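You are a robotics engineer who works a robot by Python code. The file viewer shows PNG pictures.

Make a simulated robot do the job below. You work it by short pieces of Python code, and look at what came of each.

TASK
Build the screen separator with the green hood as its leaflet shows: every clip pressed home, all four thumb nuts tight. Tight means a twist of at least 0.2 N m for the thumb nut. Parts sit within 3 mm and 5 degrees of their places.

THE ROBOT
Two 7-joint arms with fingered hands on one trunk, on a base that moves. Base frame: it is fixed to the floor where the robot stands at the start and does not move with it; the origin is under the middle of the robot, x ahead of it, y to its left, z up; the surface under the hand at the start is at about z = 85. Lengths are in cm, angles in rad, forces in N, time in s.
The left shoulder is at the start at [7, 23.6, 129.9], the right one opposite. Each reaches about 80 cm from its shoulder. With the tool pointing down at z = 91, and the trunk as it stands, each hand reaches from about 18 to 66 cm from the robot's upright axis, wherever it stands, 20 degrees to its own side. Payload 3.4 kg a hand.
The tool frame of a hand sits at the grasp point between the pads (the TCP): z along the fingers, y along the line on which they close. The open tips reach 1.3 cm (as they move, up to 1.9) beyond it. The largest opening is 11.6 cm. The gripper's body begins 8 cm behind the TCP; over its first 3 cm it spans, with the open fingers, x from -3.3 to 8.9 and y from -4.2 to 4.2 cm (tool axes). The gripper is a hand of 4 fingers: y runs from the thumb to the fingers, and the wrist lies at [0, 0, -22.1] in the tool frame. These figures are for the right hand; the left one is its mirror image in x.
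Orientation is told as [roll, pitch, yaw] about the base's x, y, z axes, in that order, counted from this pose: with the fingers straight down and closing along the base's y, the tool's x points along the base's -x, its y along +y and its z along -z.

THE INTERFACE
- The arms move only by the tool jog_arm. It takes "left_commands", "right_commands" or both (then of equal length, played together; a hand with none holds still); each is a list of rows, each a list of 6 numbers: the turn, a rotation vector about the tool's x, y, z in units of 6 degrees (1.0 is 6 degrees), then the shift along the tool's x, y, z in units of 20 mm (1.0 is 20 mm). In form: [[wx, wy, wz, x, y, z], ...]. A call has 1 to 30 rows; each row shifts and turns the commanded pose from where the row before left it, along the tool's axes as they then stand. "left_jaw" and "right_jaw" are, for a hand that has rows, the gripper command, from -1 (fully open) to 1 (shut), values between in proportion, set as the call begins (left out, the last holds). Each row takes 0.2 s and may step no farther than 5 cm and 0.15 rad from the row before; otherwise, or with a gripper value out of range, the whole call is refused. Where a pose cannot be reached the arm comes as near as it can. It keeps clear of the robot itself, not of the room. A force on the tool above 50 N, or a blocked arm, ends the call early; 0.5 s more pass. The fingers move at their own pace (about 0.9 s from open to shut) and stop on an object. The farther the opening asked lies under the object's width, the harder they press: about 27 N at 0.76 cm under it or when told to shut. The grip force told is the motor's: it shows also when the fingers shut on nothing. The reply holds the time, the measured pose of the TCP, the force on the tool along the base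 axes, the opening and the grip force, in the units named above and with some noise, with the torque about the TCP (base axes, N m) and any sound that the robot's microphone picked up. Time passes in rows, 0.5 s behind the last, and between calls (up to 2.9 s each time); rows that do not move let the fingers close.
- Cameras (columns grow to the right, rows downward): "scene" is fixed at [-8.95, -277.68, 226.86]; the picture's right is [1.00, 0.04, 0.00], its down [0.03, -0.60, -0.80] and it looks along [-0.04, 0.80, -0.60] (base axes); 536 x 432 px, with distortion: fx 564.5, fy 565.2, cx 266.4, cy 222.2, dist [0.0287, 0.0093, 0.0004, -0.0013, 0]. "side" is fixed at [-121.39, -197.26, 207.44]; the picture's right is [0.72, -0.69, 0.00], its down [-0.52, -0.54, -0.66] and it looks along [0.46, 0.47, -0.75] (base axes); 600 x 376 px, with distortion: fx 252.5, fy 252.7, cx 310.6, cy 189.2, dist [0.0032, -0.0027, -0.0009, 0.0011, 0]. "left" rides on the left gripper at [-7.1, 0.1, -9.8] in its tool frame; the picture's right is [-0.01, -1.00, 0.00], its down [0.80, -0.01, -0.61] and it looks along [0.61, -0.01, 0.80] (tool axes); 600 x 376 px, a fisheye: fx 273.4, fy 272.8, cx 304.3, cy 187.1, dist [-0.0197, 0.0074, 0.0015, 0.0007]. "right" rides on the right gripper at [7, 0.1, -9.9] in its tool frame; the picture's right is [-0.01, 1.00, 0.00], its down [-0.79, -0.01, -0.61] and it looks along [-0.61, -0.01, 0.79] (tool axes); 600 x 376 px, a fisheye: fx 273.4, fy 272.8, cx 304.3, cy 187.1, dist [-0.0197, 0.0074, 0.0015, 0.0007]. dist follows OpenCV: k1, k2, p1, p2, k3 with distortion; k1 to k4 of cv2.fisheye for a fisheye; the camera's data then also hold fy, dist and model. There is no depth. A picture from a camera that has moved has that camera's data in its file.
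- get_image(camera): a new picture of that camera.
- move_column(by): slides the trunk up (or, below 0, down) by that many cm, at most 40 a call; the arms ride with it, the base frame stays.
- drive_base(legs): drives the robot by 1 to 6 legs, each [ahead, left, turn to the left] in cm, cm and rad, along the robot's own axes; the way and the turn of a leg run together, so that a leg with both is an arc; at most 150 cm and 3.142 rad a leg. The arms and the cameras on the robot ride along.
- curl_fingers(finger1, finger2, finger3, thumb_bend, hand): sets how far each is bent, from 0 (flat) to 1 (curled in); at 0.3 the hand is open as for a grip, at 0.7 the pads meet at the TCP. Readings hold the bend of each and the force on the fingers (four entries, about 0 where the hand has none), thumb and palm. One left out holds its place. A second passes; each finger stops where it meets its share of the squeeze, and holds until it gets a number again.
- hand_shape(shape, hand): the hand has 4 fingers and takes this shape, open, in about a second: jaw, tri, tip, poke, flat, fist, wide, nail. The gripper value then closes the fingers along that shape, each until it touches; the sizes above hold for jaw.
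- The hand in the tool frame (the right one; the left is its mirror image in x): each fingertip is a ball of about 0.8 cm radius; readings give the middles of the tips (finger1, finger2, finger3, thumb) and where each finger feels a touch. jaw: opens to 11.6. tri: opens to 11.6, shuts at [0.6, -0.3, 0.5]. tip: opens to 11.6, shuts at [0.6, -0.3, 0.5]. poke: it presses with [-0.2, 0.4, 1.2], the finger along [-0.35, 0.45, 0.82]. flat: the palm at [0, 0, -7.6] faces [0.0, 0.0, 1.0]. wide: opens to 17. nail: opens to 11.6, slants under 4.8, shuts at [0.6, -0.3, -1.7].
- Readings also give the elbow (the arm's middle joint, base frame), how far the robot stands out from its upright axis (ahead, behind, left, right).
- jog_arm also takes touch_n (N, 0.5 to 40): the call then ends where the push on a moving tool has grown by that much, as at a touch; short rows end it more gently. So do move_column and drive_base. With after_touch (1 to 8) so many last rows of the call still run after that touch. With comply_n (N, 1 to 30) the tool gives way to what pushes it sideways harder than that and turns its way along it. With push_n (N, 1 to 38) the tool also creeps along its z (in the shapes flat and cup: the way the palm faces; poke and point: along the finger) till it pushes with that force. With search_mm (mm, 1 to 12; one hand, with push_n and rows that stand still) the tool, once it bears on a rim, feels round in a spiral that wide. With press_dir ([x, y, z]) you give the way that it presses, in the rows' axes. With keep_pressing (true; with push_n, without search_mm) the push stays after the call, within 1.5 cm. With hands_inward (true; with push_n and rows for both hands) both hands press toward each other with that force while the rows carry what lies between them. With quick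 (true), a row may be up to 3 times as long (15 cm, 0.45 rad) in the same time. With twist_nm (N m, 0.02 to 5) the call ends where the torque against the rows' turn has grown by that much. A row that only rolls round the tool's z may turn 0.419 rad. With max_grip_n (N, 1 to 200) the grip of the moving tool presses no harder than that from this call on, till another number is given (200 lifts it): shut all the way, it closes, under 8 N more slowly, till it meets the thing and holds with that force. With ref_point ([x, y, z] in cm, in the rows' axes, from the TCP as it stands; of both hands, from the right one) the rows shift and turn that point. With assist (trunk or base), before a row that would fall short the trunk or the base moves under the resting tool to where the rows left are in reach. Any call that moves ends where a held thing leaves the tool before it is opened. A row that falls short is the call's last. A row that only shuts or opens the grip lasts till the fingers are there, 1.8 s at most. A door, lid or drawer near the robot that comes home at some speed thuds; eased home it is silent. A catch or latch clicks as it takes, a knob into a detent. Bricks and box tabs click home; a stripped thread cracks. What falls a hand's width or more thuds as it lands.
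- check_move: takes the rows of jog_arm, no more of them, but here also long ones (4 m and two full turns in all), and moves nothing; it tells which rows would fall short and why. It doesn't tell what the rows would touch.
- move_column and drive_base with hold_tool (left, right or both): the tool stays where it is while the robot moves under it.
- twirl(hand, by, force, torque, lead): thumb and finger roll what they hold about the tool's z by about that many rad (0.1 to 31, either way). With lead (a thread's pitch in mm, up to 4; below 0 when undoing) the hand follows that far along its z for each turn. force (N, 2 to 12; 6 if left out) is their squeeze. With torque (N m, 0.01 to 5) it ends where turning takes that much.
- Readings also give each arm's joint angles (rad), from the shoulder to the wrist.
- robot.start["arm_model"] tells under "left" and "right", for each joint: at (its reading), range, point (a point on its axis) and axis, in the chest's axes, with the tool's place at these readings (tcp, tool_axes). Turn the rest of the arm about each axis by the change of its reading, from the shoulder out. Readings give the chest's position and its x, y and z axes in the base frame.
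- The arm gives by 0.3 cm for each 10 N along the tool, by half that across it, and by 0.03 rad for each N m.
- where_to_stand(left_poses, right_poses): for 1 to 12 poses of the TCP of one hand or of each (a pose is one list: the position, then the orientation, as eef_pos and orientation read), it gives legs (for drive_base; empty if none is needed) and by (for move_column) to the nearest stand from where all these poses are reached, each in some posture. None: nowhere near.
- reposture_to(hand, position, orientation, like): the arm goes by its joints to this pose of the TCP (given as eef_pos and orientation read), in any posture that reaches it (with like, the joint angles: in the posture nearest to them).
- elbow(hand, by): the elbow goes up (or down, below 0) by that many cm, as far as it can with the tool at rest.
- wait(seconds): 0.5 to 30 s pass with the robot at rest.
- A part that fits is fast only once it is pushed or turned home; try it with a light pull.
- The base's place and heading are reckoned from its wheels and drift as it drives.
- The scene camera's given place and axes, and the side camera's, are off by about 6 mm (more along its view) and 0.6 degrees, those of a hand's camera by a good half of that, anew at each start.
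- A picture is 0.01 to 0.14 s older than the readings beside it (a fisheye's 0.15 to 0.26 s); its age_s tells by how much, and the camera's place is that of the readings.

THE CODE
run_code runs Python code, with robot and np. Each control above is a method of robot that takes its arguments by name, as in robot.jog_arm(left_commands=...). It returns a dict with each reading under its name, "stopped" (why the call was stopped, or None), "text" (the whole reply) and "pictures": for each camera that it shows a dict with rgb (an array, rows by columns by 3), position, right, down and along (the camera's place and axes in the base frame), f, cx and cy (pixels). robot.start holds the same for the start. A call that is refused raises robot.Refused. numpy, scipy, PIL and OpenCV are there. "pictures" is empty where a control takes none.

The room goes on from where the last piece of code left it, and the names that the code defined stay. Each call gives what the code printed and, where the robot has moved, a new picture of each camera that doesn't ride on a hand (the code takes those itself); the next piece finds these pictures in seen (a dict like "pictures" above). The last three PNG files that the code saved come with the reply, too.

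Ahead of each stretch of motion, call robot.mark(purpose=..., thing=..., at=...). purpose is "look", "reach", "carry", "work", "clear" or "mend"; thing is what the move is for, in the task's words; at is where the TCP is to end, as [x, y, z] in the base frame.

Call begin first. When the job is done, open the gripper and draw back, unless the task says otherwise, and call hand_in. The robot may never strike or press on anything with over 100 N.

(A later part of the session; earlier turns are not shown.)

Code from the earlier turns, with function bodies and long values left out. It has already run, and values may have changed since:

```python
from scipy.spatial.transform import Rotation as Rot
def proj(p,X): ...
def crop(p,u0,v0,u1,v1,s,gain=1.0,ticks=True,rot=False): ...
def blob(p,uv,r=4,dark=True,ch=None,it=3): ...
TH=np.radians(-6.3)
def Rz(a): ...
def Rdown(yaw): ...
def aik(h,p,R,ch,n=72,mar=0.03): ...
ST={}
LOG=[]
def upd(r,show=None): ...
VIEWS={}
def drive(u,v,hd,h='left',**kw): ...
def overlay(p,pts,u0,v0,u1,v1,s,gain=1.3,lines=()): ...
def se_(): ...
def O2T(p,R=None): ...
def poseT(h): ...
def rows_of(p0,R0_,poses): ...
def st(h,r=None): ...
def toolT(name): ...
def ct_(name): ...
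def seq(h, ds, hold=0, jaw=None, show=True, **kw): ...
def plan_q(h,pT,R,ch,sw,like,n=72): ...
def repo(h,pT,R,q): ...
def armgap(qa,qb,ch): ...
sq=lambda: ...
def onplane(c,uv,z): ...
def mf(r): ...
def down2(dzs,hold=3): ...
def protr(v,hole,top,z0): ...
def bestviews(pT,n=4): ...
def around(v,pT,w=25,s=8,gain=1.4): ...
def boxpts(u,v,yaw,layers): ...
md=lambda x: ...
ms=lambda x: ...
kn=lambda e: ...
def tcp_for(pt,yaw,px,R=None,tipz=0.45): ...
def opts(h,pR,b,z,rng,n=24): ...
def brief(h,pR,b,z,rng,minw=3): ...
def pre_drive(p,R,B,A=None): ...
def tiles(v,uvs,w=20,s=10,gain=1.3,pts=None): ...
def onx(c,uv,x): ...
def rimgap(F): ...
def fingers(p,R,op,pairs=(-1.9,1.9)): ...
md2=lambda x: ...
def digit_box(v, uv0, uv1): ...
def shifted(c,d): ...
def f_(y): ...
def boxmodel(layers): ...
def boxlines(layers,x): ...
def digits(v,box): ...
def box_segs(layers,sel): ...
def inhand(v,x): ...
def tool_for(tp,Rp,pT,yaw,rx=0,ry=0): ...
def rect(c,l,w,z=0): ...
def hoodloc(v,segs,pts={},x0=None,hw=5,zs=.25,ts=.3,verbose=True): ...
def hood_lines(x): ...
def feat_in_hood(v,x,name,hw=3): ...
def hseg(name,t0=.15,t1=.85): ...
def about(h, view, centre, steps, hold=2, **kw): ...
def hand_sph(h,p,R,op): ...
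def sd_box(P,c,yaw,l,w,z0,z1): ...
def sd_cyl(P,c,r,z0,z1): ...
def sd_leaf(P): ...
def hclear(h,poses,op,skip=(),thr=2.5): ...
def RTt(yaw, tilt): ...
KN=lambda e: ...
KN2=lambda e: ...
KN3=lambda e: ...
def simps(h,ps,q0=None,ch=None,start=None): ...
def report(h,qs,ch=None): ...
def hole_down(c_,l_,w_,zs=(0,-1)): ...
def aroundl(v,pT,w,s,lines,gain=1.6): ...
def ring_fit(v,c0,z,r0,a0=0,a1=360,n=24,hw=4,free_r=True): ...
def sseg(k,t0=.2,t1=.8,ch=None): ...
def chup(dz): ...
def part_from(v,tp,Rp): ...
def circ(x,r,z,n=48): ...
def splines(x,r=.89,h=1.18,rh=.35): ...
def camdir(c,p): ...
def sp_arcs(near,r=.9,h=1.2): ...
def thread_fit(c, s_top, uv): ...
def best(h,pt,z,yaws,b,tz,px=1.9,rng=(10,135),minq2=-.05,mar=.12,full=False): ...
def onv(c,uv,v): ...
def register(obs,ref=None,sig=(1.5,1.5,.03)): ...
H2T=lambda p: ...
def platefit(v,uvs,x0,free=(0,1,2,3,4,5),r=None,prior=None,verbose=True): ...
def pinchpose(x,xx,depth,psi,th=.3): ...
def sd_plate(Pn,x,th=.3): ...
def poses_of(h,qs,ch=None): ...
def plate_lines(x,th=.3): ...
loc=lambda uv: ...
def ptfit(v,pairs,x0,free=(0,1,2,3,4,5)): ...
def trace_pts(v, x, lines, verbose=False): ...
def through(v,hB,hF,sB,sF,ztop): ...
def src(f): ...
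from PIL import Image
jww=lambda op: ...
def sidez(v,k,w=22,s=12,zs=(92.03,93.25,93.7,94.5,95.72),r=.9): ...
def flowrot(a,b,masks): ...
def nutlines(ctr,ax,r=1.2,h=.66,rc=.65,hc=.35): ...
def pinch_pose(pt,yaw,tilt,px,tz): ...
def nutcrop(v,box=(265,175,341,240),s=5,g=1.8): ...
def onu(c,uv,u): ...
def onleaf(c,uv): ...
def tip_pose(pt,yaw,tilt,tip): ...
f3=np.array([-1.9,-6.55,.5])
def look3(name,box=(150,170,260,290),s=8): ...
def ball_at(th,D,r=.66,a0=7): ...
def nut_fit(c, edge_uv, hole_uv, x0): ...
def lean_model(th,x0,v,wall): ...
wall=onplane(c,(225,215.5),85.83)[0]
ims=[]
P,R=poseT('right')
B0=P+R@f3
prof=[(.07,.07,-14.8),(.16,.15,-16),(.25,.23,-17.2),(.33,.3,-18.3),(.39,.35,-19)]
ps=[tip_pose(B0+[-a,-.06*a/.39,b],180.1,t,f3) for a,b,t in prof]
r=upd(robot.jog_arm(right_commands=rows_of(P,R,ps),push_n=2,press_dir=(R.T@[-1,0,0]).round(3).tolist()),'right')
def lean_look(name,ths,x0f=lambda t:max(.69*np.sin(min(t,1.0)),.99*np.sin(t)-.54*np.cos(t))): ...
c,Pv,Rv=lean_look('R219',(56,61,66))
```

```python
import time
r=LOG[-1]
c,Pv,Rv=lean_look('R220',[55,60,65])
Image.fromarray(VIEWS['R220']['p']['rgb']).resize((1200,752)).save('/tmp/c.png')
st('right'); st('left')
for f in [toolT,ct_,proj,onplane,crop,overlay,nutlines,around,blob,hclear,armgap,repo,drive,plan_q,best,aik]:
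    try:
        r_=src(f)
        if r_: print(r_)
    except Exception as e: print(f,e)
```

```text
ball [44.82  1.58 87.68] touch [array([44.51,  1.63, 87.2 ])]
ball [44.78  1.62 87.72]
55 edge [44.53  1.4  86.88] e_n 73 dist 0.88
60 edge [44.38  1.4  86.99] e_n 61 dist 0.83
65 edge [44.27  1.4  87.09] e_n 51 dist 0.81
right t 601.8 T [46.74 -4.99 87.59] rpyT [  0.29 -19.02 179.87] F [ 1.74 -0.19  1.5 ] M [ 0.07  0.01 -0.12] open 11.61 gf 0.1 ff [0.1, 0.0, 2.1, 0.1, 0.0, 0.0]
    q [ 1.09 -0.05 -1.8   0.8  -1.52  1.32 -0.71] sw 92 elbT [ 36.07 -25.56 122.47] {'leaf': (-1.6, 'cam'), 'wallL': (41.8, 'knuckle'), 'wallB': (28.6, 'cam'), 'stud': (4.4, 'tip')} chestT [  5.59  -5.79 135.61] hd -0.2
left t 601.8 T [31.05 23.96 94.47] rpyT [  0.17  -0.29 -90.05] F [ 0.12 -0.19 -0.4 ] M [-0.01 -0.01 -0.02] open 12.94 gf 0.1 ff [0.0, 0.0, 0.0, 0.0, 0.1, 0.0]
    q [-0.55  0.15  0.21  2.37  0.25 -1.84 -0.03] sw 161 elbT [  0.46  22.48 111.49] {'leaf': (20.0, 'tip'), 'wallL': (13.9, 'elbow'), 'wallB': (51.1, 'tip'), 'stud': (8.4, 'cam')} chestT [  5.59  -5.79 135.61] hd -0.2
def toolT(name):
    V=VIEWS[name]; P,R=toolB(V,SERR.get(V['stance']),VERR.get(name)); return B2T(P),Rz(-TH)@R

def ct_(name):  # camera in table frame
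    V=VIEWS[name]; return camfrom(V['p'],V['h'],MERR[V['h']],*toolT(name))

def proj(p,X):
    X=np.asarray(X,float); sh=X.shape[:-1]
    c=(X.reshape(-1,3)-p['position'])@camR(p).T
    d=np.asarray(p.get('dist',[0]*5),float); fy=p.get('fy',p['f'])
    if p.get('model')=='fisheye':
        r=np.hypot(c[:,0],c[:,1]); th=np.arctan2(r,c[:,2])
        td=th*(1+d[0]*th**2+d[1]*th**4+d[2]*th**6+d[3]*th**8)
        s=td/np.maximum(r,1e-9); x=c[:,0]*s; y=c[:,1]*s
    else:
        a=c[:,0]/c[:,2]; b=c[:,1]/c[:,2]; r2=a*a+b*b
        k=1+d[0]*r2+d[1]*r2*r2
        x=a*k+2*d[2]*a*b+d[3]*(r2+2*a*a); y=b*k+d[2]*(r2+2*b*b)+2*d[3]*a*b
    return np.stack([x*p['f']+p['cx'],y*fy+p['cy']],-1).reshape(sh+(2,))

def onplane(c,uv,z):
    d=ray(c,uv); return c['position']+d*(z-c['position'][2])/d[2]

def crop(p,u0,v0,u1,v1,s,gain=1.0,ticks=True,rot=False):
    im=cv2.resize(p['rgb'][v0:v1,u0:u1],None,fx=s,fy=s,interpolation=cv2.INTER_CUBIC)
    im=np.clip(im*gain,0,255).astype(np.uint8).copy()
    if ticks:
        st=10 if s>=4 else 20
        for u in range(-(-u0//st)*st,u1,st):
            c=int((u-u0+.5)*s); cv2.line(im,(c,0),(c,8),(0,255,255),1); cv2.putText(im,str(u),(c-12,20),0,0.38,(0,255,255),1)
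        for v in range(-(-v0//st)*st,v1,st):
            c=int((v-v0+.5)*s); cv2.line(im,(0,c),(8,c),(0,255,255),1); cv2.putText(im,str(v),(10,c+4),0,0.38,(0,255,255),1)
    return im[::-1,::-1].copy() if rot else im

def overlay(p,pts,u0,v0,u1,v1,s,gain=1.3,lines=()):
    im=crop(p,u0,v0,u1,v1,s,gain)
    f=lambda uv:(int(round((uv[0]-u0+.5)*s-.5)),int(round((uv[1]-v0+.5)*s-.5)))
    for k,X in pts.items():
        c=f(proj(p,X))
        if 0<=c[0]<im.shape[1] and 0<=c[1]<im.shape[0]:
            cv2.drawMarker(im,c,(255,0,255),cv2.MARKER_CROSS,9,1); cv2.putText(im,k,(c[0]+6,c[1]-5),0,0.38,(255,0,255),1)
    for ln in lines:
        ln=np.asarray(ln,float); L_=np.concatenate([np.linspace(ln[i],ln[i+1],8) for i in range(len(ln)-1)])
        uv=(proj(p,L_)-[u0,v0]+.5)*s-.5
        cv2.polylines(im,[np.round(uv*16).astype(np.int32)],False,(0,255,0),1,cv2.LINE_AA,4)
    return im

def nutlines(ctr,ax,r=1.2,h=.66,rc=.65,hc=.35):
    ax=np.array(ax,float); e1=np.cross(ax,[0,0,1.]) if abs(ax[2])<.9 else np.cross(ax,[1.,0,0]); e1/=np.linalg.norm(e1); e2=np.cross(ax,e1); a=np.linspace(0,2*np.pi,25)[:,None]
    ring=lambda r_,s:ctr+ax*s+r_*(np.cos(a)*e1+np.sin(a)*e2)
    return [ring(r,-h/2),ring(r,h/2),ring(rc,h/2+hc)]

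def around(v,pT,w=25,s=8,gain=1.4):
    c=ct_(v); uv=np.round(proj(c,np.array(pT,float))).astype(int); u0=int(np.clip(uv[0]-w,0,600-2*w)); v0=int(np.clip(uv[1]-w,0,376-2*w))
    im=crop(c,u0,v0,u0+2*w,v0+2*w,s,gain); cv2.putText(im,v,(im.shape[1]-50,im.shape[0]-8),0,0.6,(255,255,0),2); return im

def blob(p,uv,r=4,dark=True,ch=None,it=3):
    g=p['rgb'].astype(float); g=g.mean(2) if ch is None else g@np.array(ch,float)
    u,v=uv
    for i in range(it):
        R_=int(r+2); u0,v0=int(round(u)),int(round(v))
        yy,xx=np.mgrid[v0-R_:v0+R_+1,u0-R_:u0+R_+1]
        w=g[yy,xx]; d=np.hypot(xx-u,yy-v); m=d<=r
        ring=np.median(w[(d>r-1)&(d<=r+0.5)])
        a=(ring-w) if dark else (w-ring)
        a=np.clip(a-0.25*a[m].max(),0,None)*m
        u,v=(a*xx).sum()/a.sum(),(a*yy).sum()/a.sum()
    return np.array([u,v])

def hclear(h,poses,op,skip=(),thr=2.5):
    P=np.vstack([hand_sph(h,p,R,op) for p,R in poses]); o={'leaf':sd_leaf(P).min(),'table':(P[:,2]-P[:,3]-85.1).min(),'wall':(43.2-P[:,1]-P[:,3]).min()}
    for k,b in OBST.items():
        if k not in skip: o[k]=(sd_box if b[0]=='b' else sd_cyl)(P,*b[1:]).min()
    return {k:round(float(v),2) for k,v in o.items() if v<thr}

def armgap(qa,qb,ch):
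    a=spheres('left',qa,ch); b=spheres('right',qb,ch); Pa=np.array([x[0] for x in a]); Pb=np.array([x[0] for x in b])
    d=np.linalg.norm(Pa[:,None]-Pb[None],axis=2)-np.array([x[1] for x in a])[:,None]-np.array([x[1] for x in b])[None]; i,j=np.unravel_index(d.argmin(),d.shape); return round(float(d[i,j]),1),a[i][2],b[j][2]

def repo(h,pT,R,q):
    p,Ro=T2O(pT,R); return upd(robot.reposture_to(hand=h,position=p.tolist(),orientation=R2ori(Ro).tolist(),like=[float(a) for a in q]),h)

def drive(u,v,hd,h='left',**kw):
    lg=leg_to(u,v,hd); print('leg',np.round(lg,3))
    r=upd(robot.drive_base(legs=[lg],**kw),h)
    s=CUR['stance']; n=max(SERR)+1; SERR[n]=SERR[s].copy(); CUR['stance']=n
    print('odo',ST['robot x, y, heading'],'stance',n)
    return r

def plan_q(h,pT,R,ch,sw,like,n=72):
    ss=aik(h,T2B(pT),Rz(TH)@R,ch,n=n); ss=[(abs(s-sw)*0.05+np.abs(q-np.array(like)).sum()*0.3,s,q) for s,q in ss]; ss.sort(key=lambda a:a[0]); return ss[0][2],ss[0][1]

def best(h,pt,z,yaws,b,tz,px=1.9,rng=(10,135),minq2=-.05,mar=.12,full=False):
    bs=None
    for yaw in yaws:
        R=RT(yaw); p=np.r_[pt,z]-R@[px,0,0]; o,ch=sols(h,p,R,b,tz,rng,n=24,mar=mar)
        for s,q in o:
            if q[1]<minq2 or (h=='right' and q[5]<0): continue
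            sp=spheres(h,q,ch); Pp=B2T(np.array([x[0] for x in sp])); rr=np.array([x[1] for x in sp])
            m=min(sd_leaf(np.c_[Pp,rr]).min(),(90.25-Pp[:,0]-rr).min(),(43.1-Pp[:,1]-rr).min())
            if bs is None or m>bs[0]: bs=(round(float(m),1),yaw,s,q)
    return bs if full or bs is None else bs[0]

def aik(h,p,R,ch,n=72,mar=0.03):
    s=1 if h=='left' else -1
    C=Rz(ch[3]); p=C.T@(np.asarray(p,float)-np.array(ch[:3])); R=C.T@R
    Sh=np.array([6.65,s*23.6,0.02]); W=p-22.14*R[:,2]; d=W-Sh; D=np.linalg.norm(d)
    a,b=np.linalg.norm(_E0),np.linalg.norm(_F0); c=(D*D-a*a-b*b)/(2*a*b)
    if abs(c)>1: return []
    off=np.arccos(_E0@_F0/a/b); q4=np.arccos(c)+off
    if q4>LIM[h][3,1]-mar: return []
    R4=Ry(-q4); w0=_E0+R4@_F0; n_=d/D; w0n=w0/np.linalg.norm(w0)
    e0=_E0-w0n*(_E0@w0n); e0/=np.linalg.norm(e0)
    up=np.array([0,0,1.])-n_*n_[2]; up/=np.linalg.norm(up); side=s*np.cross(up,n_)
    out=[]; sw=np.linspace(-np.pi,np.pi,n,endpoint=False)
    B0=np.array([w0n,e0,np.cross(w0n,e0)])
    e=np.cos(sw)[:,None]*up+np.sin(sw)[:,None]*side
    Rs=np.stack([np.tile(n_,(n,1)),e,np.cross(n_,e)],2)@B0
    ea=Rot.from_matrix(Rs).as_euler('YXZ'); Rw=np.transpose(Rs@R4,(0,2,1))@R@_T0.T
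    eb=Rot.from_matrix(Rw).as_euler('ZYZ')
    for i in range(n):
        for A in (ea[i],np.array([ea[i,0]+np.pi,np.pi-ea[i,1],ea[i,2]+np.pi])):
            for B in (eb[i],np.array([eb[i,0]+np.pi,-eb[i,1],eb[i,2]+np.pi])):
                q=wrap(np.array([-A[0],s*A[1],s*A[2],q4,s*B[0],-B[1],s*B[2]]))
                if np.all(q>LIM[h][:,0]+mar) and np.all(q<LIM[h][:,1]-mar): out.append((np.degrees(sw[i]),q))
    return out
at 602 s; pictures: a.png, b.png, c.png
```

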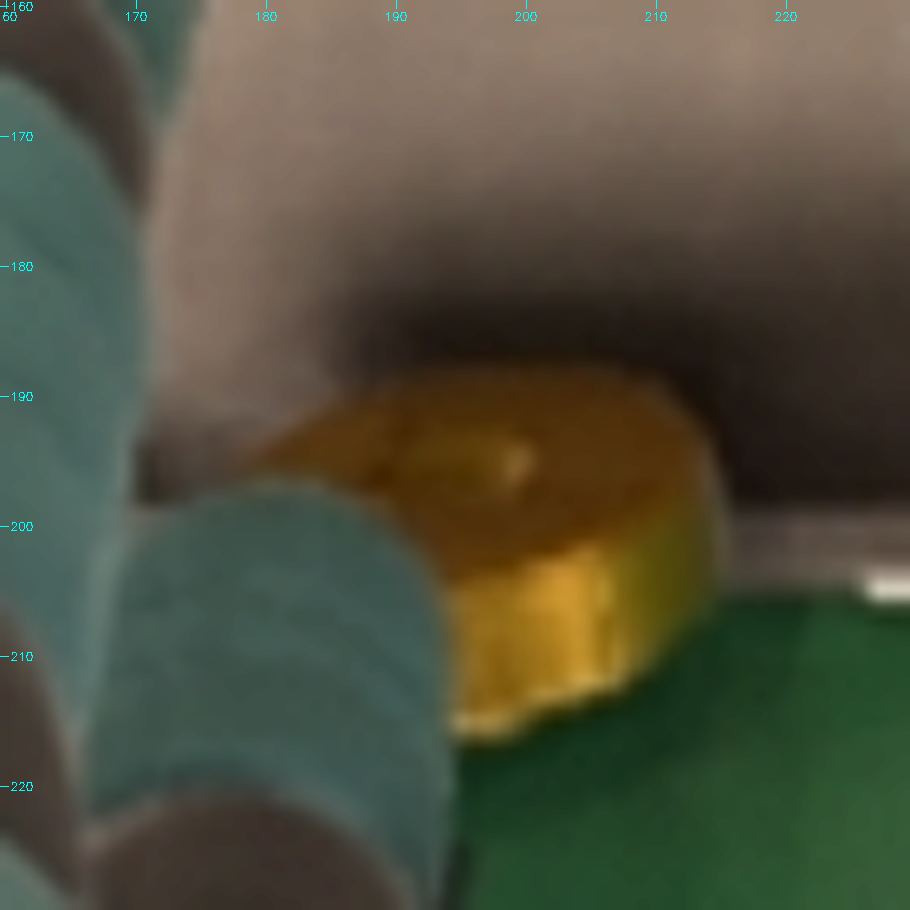

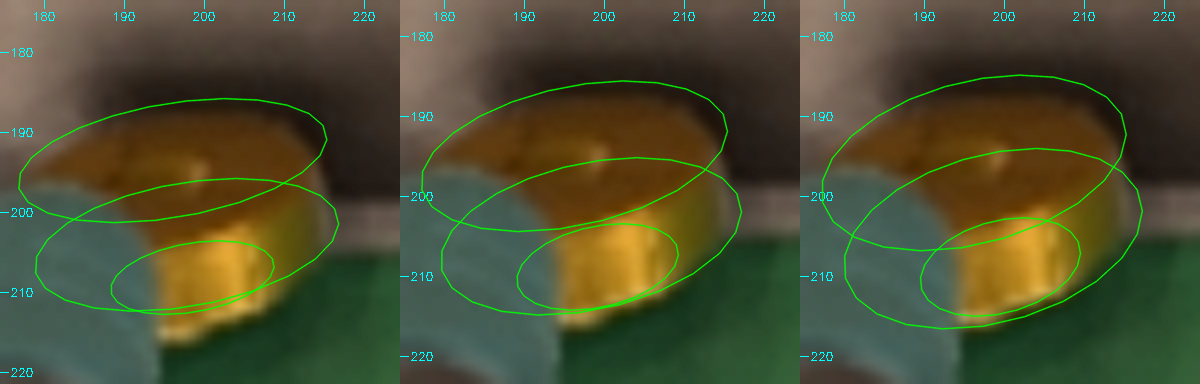

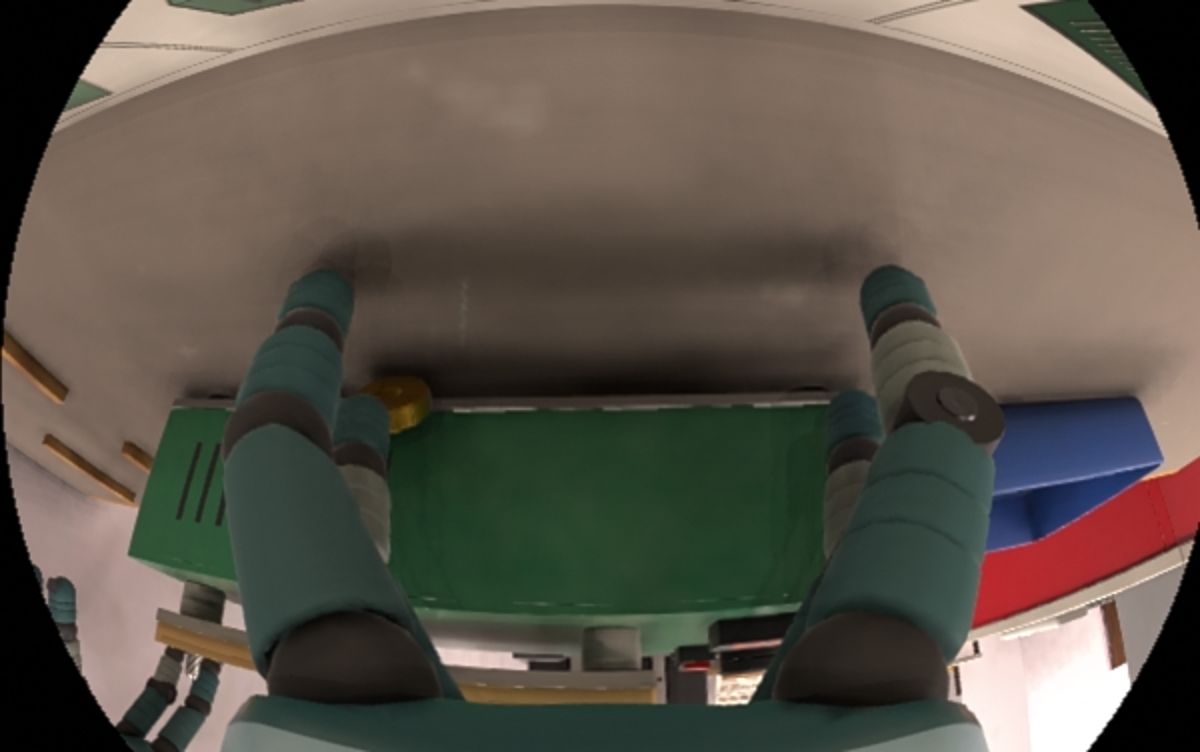

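```python
print(len(LOG))
for L in LOG[-22:]:
    pos=np.array(L['right_eef_pos']); R=Rot.from_euler('xyz',L['right_orientation']).as_matrix()@Rdown(0)
    p,Rr=O2T(pos,R); tp=np.array(L['right_fingertips']); Fo=Rz(se_()[2]-TH)
    tc=[(p+Rr@np.array(t)).round(2) for t in (L.get('right_touch') or []) if t]
    print(L['time'],'ball',(p+Rr@tp[2]).round(2),'tip',tp[2],'tilt %.0f'%np.degrees(np.arcsin(Rr[2,0])),'F',(Fo@L['right_force']).round(1),'ff',L['right_finger forces'][:4],tc,L.get('stopped'))
print(LOG[-1]['text'])
```

```text
285
563.4 ball [46.99  2.62 87.76] tip [-1.95 -1.04  1.23] tilt 5 F [-1.   0.5 -0.2] ff [0.0, 0.0, 0.0, 0.0] [] None
564.3 ball [46.9   7.98 88.48] tip [-1.92 -6.38  0.51] tilt 5 F [-1.1  0.1  0.4] ff [0.0, 0.1, 0.0, 0.1] [] None
565.8 ball [47.07  1.62 85.98] tip [-1.88 -6.51  0.52] tilt 9 F [-1.1  1.2  0.5] ff [0.0, 0.0, 0.0, 0.0] [] None
567.6 ball [47.    1.63 85.9 ] tip [-1.93 -6.58  0.43] tilt 9 F [-0.9 -0.   0.2] ff [0.0, 0.6, 0.3, 0.0] [array([ 47.15, -11.55,  84.97])] stopped in row 5 (right hand): the force on the tool changed by as much as was asked; the commanded pose now lies on the row's line, as far along as the tool got
569.9 ball [45.76  1.72 85.64] tip [-1.94 -6.66  0.51] tilt 9 F [ 1.6 -1.   1. ] ff [0.1, 0.7, 2.3, 0.0] [array([ 45.8 , -11.57,  84.91]), array([45.3 ,  1.67, 85.57])] stopped in row 9 (right hand): the force on the tool changed by as much as was asked; the commanded pose now lies on the row's line, as far along as the tool got
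574.1 ball [45.02  1.71 87.55] tip [-1.87 -6.64  0.45] tilt -6 F [1.1 1.  0.8] ff [0.1, 0.0, 1.7, 0.0] [array([44.66,  1.68, 87.08])] None
577.8 ball [44.14  1.8  88.32] tip [-1.87 -6.64  0.45] tilt -15 F [0.7 0.8 2.4] ff [0.1, 0.1, 2.8, 0.0] [array([43.84,  1.82, 87.71])] None
580.6 ball [43.75  1.66 88.44] tip [-1.88 -6.55  0.48] tilt -20 F [-0.3 -0.   0.8] ff [0.0, 0.0, 1.0, 0.0] [array([43.78,  1.59, 87.69])] None
582.3 ball [43.54  1.74 87.81] tip [-1.94 -6.62  0.46] tilt -20 F [ 0.7 -0.   0.6] ff [0.0, 0.0, 0.0, 0.0] [] None
583.8 ball [44.55  8.36 87.83] tip [-1.94 -6.62  0.46] tilt 2 F [-0.3 -0.3  0.5] ff [0.1, 0.0, 0.0, 0.0] [] None
585.2 ball [44.7   8.29 86.63] tip [-1.94 -6.62  0.46] tilt 2 F [0.9 0.7 0.3] ff [0.0, 0.1, 0.1, 0.1] [] None
586.0 ball [45.05  8.12 86.54] tip [-1.94 -6.62  0.46] tilt 2 F [0.5 0.4 0.2] ff [0.0, 0.9, 0.1, 0.0] [array([42.73, -3.74, 91.55])] None
586.9 ball [44.75  3.32 85.77] tip [-1.83 -1.8   1.41] tilt 2 F [-0.7  1.2  4.5] ff [0.0, 4.7, 4.4, 0.0] [array([44.17, -0.15, 85.37]), array([44.58,  3.28, 85.42])] None
587.9 ball [44.85  3.26 85.82] tip [-1.83 -1.8   1.41] tilt 2 F [-0.3 -0.9  5.7] ff [0.0, 8.7, 8.6, 0.0] [array([44.53,  0.33, 85.65]), array([44.78,  2.87, 85.63])] None
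589.7 ball [44.8   2.34 86.66] tip [-1.88 -0.88  1.27] tilt 2 F [-0.2 -0.3  4.2] ff [0.0, 2.8, 1.1, 0.0] [array([44.62,  0.74, 86.02]), array([44.83,  2.11, 86.05])] None
591.0 ball [46.92  2.54 87.1 ] tip [-1.9  -1.07  1.28] tilt 8 F [ 0.2 -1.2 -0.4] ff [0.1, 0.0, 0.0, 0.0] [] None
591.9 ball [46.83  7.81 87.79] tip [-1.85 -6.33  0.61] tilt 8 F [-0.9 -0.3  0.2] ff [0.1, 0.0, 0.0, 0.0] [] None
593.5 ball [46.83  1.56 86.01] tip [-1.97 -6.62  0.53] tilt 14 F [-0.5  0.8  0.8] ff [0.0, 0.1, 0.0, 0.0] [] None
594.5 ball [46.95  1.5  85.68] tip [-1.97 -6.62  0.53] tilt 14 F [ 1.  -0.1  1.4] ff [0.1, 1.0, 1.2, 0.0] [array([ 47.14, -11.73,  85.13]), array([47.07,  1.56, 85.  ])] None
596.7 ball [45.78  1.51 85.79] tip [-1.96 -6.68  0.38] tilt 14 F [ 1.6 -0.2  2. ] ff [0.1, 0.9, 2.3, 0.1] [array([ 45.99, -11.84,  85.1 ]), array([45.41,  1.39, 85.57])] stopped in row 8 (right hand): the force on the tool changed by as much as was asked; the commanded pose now lies on the row's line, as far along as the tool got
600.1 ball [45.07  1.52 87.29] tip [-1.88 -6.56  0.49] tilt -14 F [ 2.7 -0.2  1.4] ff [0.0, 0.0, 1.9, 0.0] [array([44.75,  1.55, 86.72])] None
601.8 ball [44.8   1.57 87.71] tip [-1.88 -6.56  0.49] tilt -19 F [ 1.7 -0.2  1.5] ff [0.1, 0.0, 2.1, 0.1] [array([44.49,  1.62, 87.22])] None
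time: 601.8
left_eef_pos: [33.49, 20.98, 94.47]
left_orientation: [0.003, -0.005, -1.691]
left_force: [0.1, -0.2, -0.4]
left_moment: [-0.01, -0.01, -0.02]
left_opening: 12.94
left_gripper_force: 0.1
left_shape: wide
left_bend: [0.24, 0.24, 0.24, 0.31]
left_finger forces: [0.0, 0.0, 0.0, 0.0, 0.1, 0.0]
left_fingertips: [[-1.91, 7.26, 0.12], [1.83, 7.24, 0.15], [1.96, -7.16, 0.09], [-1.84, -7.28, 0.04]]
left_joint angles: [-0.548, 0.155, 0.206, 2.368, 0.25, -1.836, -0.028]
left_elbow: [2.94, 23.16, 111.49]
right_eef_pos: [45.62, -9.63, 87.59]
right_orientation: [0.005, -0.332, 3.02]
right_force: [1.7, -0.4, 1.5]
right_moment: [0.07, 0.0, -0.12]
right_opening: 11.61
right_gripper_force: 0.1
right_shape: jaw
right_bend: [0.3, 0.3, 0.3, 0.27]
right_finger forces: [0.1, 0.0, 2.1, 0.1, 0.0, 0.0]
right_fingertips: [[1.8, 6.56, 0.52], [-1.84, 6.6, 0.48], [-1.88, -6.56, 0.49], [1.91, -6.66, 0.47]]
right_touch: [-, -, [-2.02, -6.61, 1.05], -]
right_joint angles: [1.094, -0.054, -1.798, 0.796, -1.525, 1.319, -0.712]
right_elbow: [32.58, -28.78, 122.47]
right joints allow a turn about the tool's z of: [3.665, -2.269]
trunk travel left (down, up): [-86.3, 7.7]
robot x, y, heading: [4.73, -5.48, -0.122]
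stands out: [54.7, 26.3, 34.5, 29.0]
chest position: [4.67, -5.52, 135.61]
chest axes: [[0.9924, -0.1233, -0.0021], [0.1233, 0.9924, -0.0008], [0.0022, 0.0006, 1.0]]
stops so far: 1
at 602 s; pictures: none, as the robot has not moved
```

```python
def sim2(q0,ball0,prog,cb=1/.18,cf=12.,cw=12.,mu_b=1.2,mu_f=.6,kb=25.,led=.9,rec=.15,dt=.004,r=.8,verbose=True):
    # planar model: q=(x,z of COM, theta); prog: list of (T,dx,dz,droll_cw_deg,push(N,angle_deg) or None)
    com=np.array([1.19,.385]); V=np.array([[0,0],[2.38,0],[2.38,.69],[1.84,.69],[1.84,.99],[.54,.99],[.54,.69],[0,.69]])-com
    m=.025/100; I=m*.42; M=np.diag([m,m,I,2e-4,2e-4]); q=np.r_[q0,ball0]; v=np.zeros(5); cmd=np.array(ball0,float); Nold={}; Fb=np.zeros(2); out=[]; kc=400.; Fh=[]
    def near(Pw,c):
        best_=None
        for i in range(8):
            a,b=Pw[i],Pw[(i+1)%8]; t=np.clip((c-a)@(b-a)/((b-a)@(b-a)),0,1); p=a+t*(b-a); d=np.hypot(*(c-p))
            if best_ is None or d<best_[0]: best_=(d,p,i,t)
        return best_
    for T,dx,dz,dr,push in prog:
        n_=int(T/dt); w=-np.radians(dr)/T
        for it in range(n_):
            cmd+=np.array([dx,dz])/n_; Fh.append(Fb.copy())
            if push is not None:
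                d_=np.array([np.cos(np.radians(push[1])),np.sin(np.radians(push[1]))]); Fm=Fh[max(0,len(Fh)-int(.3/dt))]; cmd-=d_*.06*(push[0]-Fm@d_)*dt
            c,s=np.cos(q[2]),np.sin(q[2]); Rm=np.array([[c,-s],[s,c]]); Pw=q[:2]+V@Rm.T; C=[]
            for i,p in enumerate(Pw):
                if p[1]<0.005: C.append((('f',i),p,np.array([0,1.]),-p[1],cf,mu_f,0))
                if p[1]<led and p[0]<.005:
                    if -p[0]<led-p[1]: C.append((('w',i),p,np.array([1.,0]),-p[0],cw,mu_f,0))
                    else: C.append((('l',i),p,np.array([0,1.]),led-p[1],cw,mu_f,0))
                if p[0]<-rec+.005: C.append((('h',i),p,np.array([1.,0]),-rec-p[0],cw,mu_f,0))
            lb=Rm.T@(np.array([0,led])-q[:2])+com
            if .54<lb[0]<1.84 and .69<lb[1]<.99:
                if lb[0]-.54<.99-lb[1]: C.append((('c',0),np.array([0,led]),Rm[:,0],lb[0]-.54,cw,mu_f,0))
                else: C.append((('c',1),np.array([0,led]),-Rm[:,1],.99-lb[1],cw,mu_f,0))
            d,p,i,t=near(Pw,q[3:])
            if d<r+.005: C.append((('b',0),p,(p-q[3:])/d,r-d,cb,mu_b,1))
            A=M.copy(); b=M@v; b[1]-=dt*.245; b[3:]+=dt*kb*(cmd-q[3:]); A[3,3]+=dt*dt*kb+dt*.5; A[4,4]+=dt*dt*kb+dt*.5; Js=[]
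            for key,p,n,pen,cv,mu,isb in C:
                rr=p-q[:2]; t_=np.array([-n[1],n[0]]); Jn=np.array([n[0],n[1],rr[0]*n[1]-rr[1]*n[0],-n[0]*isb,-n[1]*isb]); Jt=np.array([t_[0],t_[1],rr[0]*t_[1]-rr[1]*t_[0],-t_[0]*isb,-t_[1]*isb]); vt0=-w*r*isb
                if pen-dt*(Jn@v)>0 or pen>0:
                    N=max(kc*pen,1e-3); ce=min(cv,mu*N/max(abs(Jt@v+vt0),1e-6))
                    A+=(dt*dt*kc+dt*.5)*np.outer(Jn,Jn)+dt*ce*np.outer(Jt,Jt); b+=dt*kc*pen*Jn-dt*ce*vt0*Jt
            v=np.linalg.solve(A,b); q=q+dt*v; Fb=-kb*(cmd-q[3:])
        bb=Rm.T@(q[3:]-q[:2])+com; gam=np.degrees(np.arctan2(-bb[1],bb[0]-2.38)) if bb[1]<0 else -np.degrees(bb[1]/r)
        out.append((np.degrees(q[2]),gam,q[3:].copy(),Fb.copy(),Pw[0].copy(),[k[0][0] for k in C if k[3]>1e-4]))
        if verbose: print('th %.1f gam %.0f ball'%out[-1][:2],q[3:].round(2),'F',Fb.round(1),'foot',Pw[0].round(2),''.join(out[-1][5]))
    return q,out
def q_of(th,x0=None):
    t=np.radians(th); x0=.69*np.sin(t) if x0 is None else x0; Rm=np.array([[np.cos(t),-np.sin(t)],[np.sin(t),np.cos(t)]]); return np.r_[np.array([x0,0])+Rm@[1.19,.385],t]
t0=time.time()
# replay of the last attempt
q,o=sim2(q_of(0),[3.17,.84],[(.5,0,0,0,(2,0))]+[(.35,*(ball_at(a+6,(a+6)*.58,.8)-ball_at(a,a*.58,.8)),3.5,(2,a+3)) for a in range(0,54,6)]+[(1,0,0,0,None)])
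print(time.time()-t0)
```

```text
th 0.0 gam -61 ball [3.16 0.85] F [1.2 0.1] foot [-0. -0.] fwfwb
th 5.0 gam -54 ball [3.15 1.02] F [ 1.8 -0.3] foot [ 0.06 -0.  ] fwb
th 10.9 gam -45 ball [3.13 1.22] F [ 1.9 -0.1] foot [0.13 0.  ] wb
th 16.6 gam -37 ball [3.09 1.4 ] F [ 1.8 -0. ] foot [0.19 0.  ] wb
th 22.0 gam -30 ball [3.05 1.58] F [1.7 0.1] foot [0.25 0.01] wb
th 27.3 gam -22 ball [2.99 1.75] F [1.7 0.2] foot [0.31 0.02] wb
th 32.4 gam -16 ball [2.93 1.91] F [1.7 0.3] foot [0.36 0.03] wb
th 37.3 gam -10 ball [2.86 2.07] F [2.  0.5] foot [0.41 0.04] wb
th 42.1 gam -4 ball [2.77 2.21] F [2.4 0.9] foot [0.46 0.04] wb
th 47.0 gam -0 ball [2.66 2.34] F [2.9 1.3] foot [0.5  0.02] wb
th 46.7 gam -5 ball [2.62 2.35] F [1.9 1.6] foot [ 0.5 -0. ] fwb
0.7525608539581299
at 602 s; pictures: none, as the robot has not moved
```

```python
def init(th,gam,r=.8):
    q=q_of(th); t=np.radians(th); Rm=np.array([[np.cos(t),-np.sin(t)],[np.sin(t),np.cos(t)]]); foot=np.array([.69*np.sin(t),0]); g=np.radians(gam)
    b=np.array([2.38+r,-r*g]) if g<0 else np.array([2.38+r*np.cos(g),-r*np.sin(g)])
    return q,foot+Rm@b
for g0 in (0,-10):
    q,b=init(59,g0); print('start',b.round(2))
    print('dwell only'); sim2(q,b,[(2,0,0,0,(3,55))]*3)
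    print('back, dwell, forward')
    sim2(q,b,[(.3,0,0,0,(3,55)),(1.5,0,0,-19,(5,55)),(2,0,0,0,(6,55)),(2,0,0,0,(6,55)),(1.,.25,-.2,20,(4,55)),(1,0,0,0,(4,30)),(1,0,0,0,(4,30)),(1,0,0,0,(4,30)),(1,0,0,0,(4,0))])
```

```text
start [2.23 2.73]
dwell only
th 57.0 gam -7 ball [2.22 2.71] F [1.7 2.4] foot [ 0.57 -0.01] fwb
th 55.7 gam -12 ball [2.22 2.71] F [1.8 2.4] foot [ 0.57 -0.01] fwb
th 54.9 gam -15 ball [2.22 2.71] F [1.8 2.4] foot [ 0.56 -0.01] fwb
back, dwell, forward
th 58.4 gam -2 ball [2.23 2.72] F [0.7 0.9] foot [ 0.59 -0.  ] fwb
th 52.1 gam -25 ball [2.21 2.7 ] F [2.8 4.1] foot [ 0.54 -0.01] fwb
th 52.9 gam -21 ball [2.21 2.69] F [3.6 4.8] foot [ 0.54 -0.01] fwb
th 53.4 gam -20 ball [2.21 2.69] F [3.6 4.8] foot [ 0.55 -0.01] fwb
th 51.2 gam -4 ball [2.48 2.49] F [2.7 3.1] foot [ 0.53 -0.01] fwb
th 49.2 gam -10 ball [2.48 2.48] F [2.9 2.9] foot [ 0.52 -0.01] fwb
th 47.9 gam -15 ball [2.48 2.48] F [2.9 2.9] foot [ 0.51 -0.01] fwb
th 46.9 gam -18 ball [2.48 2.48] F [2.9 2.9] foot [ 0.5  -0.01] fwb
th 47.1 gam -20 ball [2.45 2.5 ] F [3.5 3.5] foot [ 0.5  -0.01] fwb
start [2.11 2.8 ]
dwell only
th 58.4 gam -13 ball [2.1  2.79] F [1.6 2.5] foot [ 0.58 -0.01] fwb
th 58.0 gam -14 ball [2.1  2.79] F [1.6 2.5] foot [ 0.58 -0.01] fwb
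th 57.8 gam -15 ball [2.1  2.79] F [1.6 2.5] foot [ 0.58 -0.01] fwb
back, dwell, forward
th 58.7 gam -11 ball [2.11 2.79] F [0.7 1. ] foot [ 0.59 -0.  ] fwb
th 53.9 gam -29 ball [2.08 2.79] F [2.6 4.4] foot [ 0.55 -0.01] fwb
th 56.1 gam -21 ball [2.08 2.78] F [3.2 5. ] foot [ 0.56 -0.01] fwb
th 57.2 gam -17 ball [2.08 2.78] F [3.2 5.1] foot [ 0.57 -0.01] fwb
th 54.9 gam -1 ball [2.36 2.59] F [2.7 3.6] foot [ 0.56 -0.01] fwb
th 52.9 gam -7 ball [2.37 2.58] F [2.8 3.2] foot [ 0.54 -0.01] fwb
th 51.7 gam -12 ball [2.37 2.58] F [2.8 3.2] foot [ 0.53 -0.01] fwb
th 50.8 gam -15 ball [2.37 2.58] F [2.8 3.2] foot [ 0.53 -0.01] fwb
th 51.2 gam -17 ball [2.33 2.61] F [3.3 3.8] foot [ 0.53 -0.01] fwb
at 602 s; pictures: none, as the robot has not moved
```

```python
for g0 in (0,-12):
  for cfw in (12,):
    q,b=init(59,g0); print('start',b.round(2),cfw)
    D=-(np.degrees(.69/.8)+7-59+g0)*-1
    D=np.degrees(.69/.8)+g0+7-59
    pts=[ball_at(a,D,.8) for a in (59,66,72,78,84,90,93)]
    prog=[(.3,0,0,0,(1.5,55))]+[(.2,*(pts[i+1]-pts[i]),0,None) for i in range(len(pts)-1)]+[(.2,-.1,0,0,None)]*4+[(.3,0,-.1,0,None)]*5
    sim2(q,b,prog,rec=.05,cf=cfw,cw=cfw,dt=.002)
```

```text
start [2.23 2.73] 12
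th 57.0 gam -8 ball [2.23 2.72] F [0.3 0.5] foot [ 0.59 -0.  ] fb
th 58.3 gam -16 ball [2.08 2.82] F [ 0.4 -0.3] foot [ 0.6 -0. ] f
th 51.0 gam -60 ball [1.93 2.99] F [ 0.4 -0.4] foot [ 0.6 -0. ] f
th -0.0 gam -225 ball [1.77 3.14] F [ 0.4 -0.4] foot [ 0.63 -0.  ] ff
th -0.0 gam -235 ball [1.6  3.28] F [ 0.4 -0.3] foot [ 0.63 -0.  ] ff
th -0.0 gam -243 ball [1.42 3.39] F [ 0.5 -0.3] foot [ 0.63 -0.  ] ff
th -0.0 gam -247 ball [1.37 3.45] F [ 0.1 -0.1] foot [ 0.63 -0.  ] ff
th -0.0 gam -247 ball [1.28 3.45] F [ 0.2 -0. ] foot [ 0.63 -0.  ] ff
th -0.0 gam -247 ball [1.18 3.45] F [ 0.2 -0. ] foot [ 0.63 -0.  ] ff
th -0.0 gam -247 ball [1.08 3.45] F [ 0.2 -0. ] foot [ 0.63 -0.  ] ff
th -0.0 gam -247 ball [0.98 3.45] F [ 0.2 -0. ] foot [ 0.63 -0.  ] ff
th -0.0 gam -241 ball [0.97 3.36] F [0.  0.2] foot [ 0.63 -0.  ] ff
th -0.0 gam -234 ball [0.97 3.26] F [0.  0.2] foot [ 0.63 -0.  ] ff
th -0.0 gam -226 ball [0.97 3.16] F [0.  0.2] foot [ 0.63 -0.  ] ff
th -0.0 gam -219 ball [0.97 3.06] F [0.  0.2] foot [ 0.63 -0.  ] ff
th -0.0 gam -212 ball [0.97 2.96] F [0.  0.2] foot [ 0.63 -0.  ] ff
start [2.09 2.81] 12
th 58.5 gam -14 ball [2.08 2.81] F [0.3 0.5] foot [ 0.59 -0.  ] fwb
th 62.8 gam -11 ball [1.93 2.9 ] F [ 0.5 -0.3] foot [ 0.61 -0.  ] f
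th 53.5 gam -62 ball [1.78 3.06] F [ 0.4 -0.4] foot [ 0.61 -0.  ] f
th -0.0 gam -230 ball [1.62 3.21] F [ 0.4 -0.4] foot [ 0.65 -0.  ] ff
th -0.0 gam -240 ball [1.45 3.35] F [ 0.4 -0.3] foot [ 0.65 -0.  ] ff
th 0.0 gam -248 ball [1.26 3.46] F [ 0.5 -0.3] foot [ 0.65 -0.  ] ff
th 0.0 gam -252 ball [1.22 3.52] F [ 0.1 -0.1] foot [ 0.65 -0.  ] ff
th 0.0 gam -253 ball [1.13 3.53] F [ 0.2 -0. ] foot [ 0.65 -0.  ] ff
th 0.0 gam -253 ball [1.03 3.53] F [ 0.2 -0. ] foot [ 0.65 -0.  ] ff
th -0.0 gam -253 ball [0.93 3.53] F [ 0.2 -0. ] foot [ 0.65 -0.  ] ff
th -0.0 gam -253 ball [0.83 3.53] F [ 0.2 -0. ] foot [ 0.65 -0.  ] ff
th -0.0 gam -246 ball [0.82 3.43] F [0.  0.2] foot [ 0.65 -0.  ] ff
th -0.0 gam -239 ball [0.82 3.33] F [0.  0.2] foot [ 0.65 -0.  ] ff
th -0.0 gam -231 ball [0.82 3.23] F [0.  0.2] foot [ 0.65 -0.  ] ff
th -0.0 gam -224 ball [0.82 3.13] F [0.  0.2] foot [ 0.65 -0.  ] ff
th -0.0 gam -217 ball [0.82 3.03] F [0.  0.2] foot [ 0.65 -0.  ] ff
at 602 s; pictures: none, as the robot has not moved
```

```python
for g0 in (0,-12):
    q,b=init(59,g0); print('start',b.round(2))
    b2=[(-.16,.09),(-.16,.12),(-.16,.11),(-.16,.10),(-.16,.08),(-.16,.06),(-.12,.02)]
    prog=[(1,0,0,0,(2.5,55))]+[(.3,dx,dz,0,(2.5,65)) for dx,dz in b2]+[(.3,-.06,0,0,(1.5,90))]*5+[(.5,0,0,0,(1.5,90))]*6
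    sim2(q,b,prog,rec=.05,dt=.002)
```

```text
start [2.23 2.73]
th 56.8 gam -8 ball [2.22 2.71] F [1.3 1.8] foot [ 0.57 -0.01] fwb
th 60.2 gam -6 ball [2.09 2.8 ] F [2.2 1.9] foot [ 0.59 -0.  ] fwb
th 64.6 gam -5 ball [1.93 2.9 ] F [2.  1.4] foot [0.62 0.  ] wcb
th 67.9 gam -6 ball [1.78 3.01] F [2.4 1.6] foot [0.66 0.04] hcb
th 71.5 gam -8 ball [1.62 3.13] F [2.5 2.1] foot [0.71 0.08] hcb
th 74.8 gam -10 ball [1.46 3.22] F [2.4 2.4] foot [0.76 0.13] hcb
th 77.8 gam -12 ball [1.3 3.3] F [2.3 2.7] foot [0.8  0.17] hcb
th 79.4 gam -16 ball [1.18 3.35] F [2.2 2.9] foot [0.82 0.19] hcb
th 79.7 gam -21 ball [1.11 3.37] F [1.8 2.8] foot [0.82 0.19] hcb
th 80.1 gam -25 ball [1.04 3.38] F [1.6 2.6] foot [0.83 0.2 ] hcb
th 80.6 gam -28 ball [0.97 3.4 ] F [1.4 2.5] foot [0.84 0.21] hcb
th 81.2 gam -30 ball [0.91 3.42] F [1.3 2.4] foot [0.84 0.22] hcb
th 82.0 gam -33 ball [0.84 3.43] F [1.2 2.4] foot [0.85 0.23] hcb
th 80.8 gam -38 ball [0.83 3.43] F [0.8 1.7] foot [0.84 0.21] hcb
th 79.8 gam -42 ball [0.82 3.43] F [0.6 1.4] foot [0.83 0.2 ] hcb
th 78.8 gam -45 ball [0.82 3.42] F [0.6 1.3] foot [0.82 0.18] hcb
th 77.9 gam -48 ball [0.82 3.42] F [0.6 1.3] foot [0.8  0.17] hcb
th 77.0 gam -51 ball [0.82 3.41] F [0.6 1.4] foot [0.79 0.16] hcb
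th 76.0 gam -54 ball [0.82 3.41] F [0.6 1.3] foot [0.78 0.14] hcb
start [2.09 2.81]
th 58.6 gam -14 ball [2.07 2.8 ] F [1.2 1.9] foot [ 0.59 -0.01] fwb
th 62.2 gam -12 ball [1.94 2.88] F [1.8 1.8] foot [ 0.61 -0.  ] fwb
th 66.0 gam -11 ball [1.79 2.98] F [2.1 1.3] foot [0.63 0.02] cb
th 70.0 gam -11 ball [1.63 3.1 ] F [2.2 1.8] foot [0.69 0.07] hcb
th 73.9 gam -12 ball [1.47 3.21] F [2.2 2. ] foot [0.75 0.12] hcb
th 77.5 gam -13 ball [1.3 3.3] F [2.  2.2] foot [0.8  0.16] hcb
th 80.9 gam -15 ball [1.14 3.38] F [1.9 2.4] foot [0.84 0.21] hcb
th 82.8 gam -18 ball [1.02 3.42] F [1.8 2.8] foot [0.86 0.24] lhcb
th 83.2 gam -22 ball [0.95 3.43] F [1.5 2.6] foot [0.87 0.25] lhcb
th 83.7 gam -25 ball [0.88 3.45] F [1.3 2.4] foot [0.87 0.25] lhcb
th 84.3 gam -28 ball [0.81 3.46] F [1.2 2.3] foot [0.88 0.26] lhcb
th 85.0 gam -30 ball [0.75 3.47] F [1.1 2.3] foot [0.89 0.27] lhcb
th 85.8 gam -32 ball [0.69 3.49] F [1.  2.2] foot [0.9  0.29] lhcb
th 84.6 gam -37 ball [0.67 3.48] F [0.6 1.6] foot [0.88 0.27] hcb
th 83.6 gam -40 ball [0.67 3.47] F [0.5 1.3] foot [0.87 0.25] hcb
th 82.7 gam -43 ball [0.67 3.47] F [0.5 1.3] foot [0.86 0.24] hcb
th 81.7 gam -46 ball [0.67 3.46] F [0.5 1.3] foot [0.85 0.23] hcb
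th 80.9 gam -49 ball [0.67 3.46] F [0.5 1.4] foot [0.84 0.21] hcb
th 80.0 gam -52 ball [0.67 3.45] F [0.5 1.3] foot [0.83 0.2 ] hcb
at 602 s; pictures: none, as the robot has not moved
```

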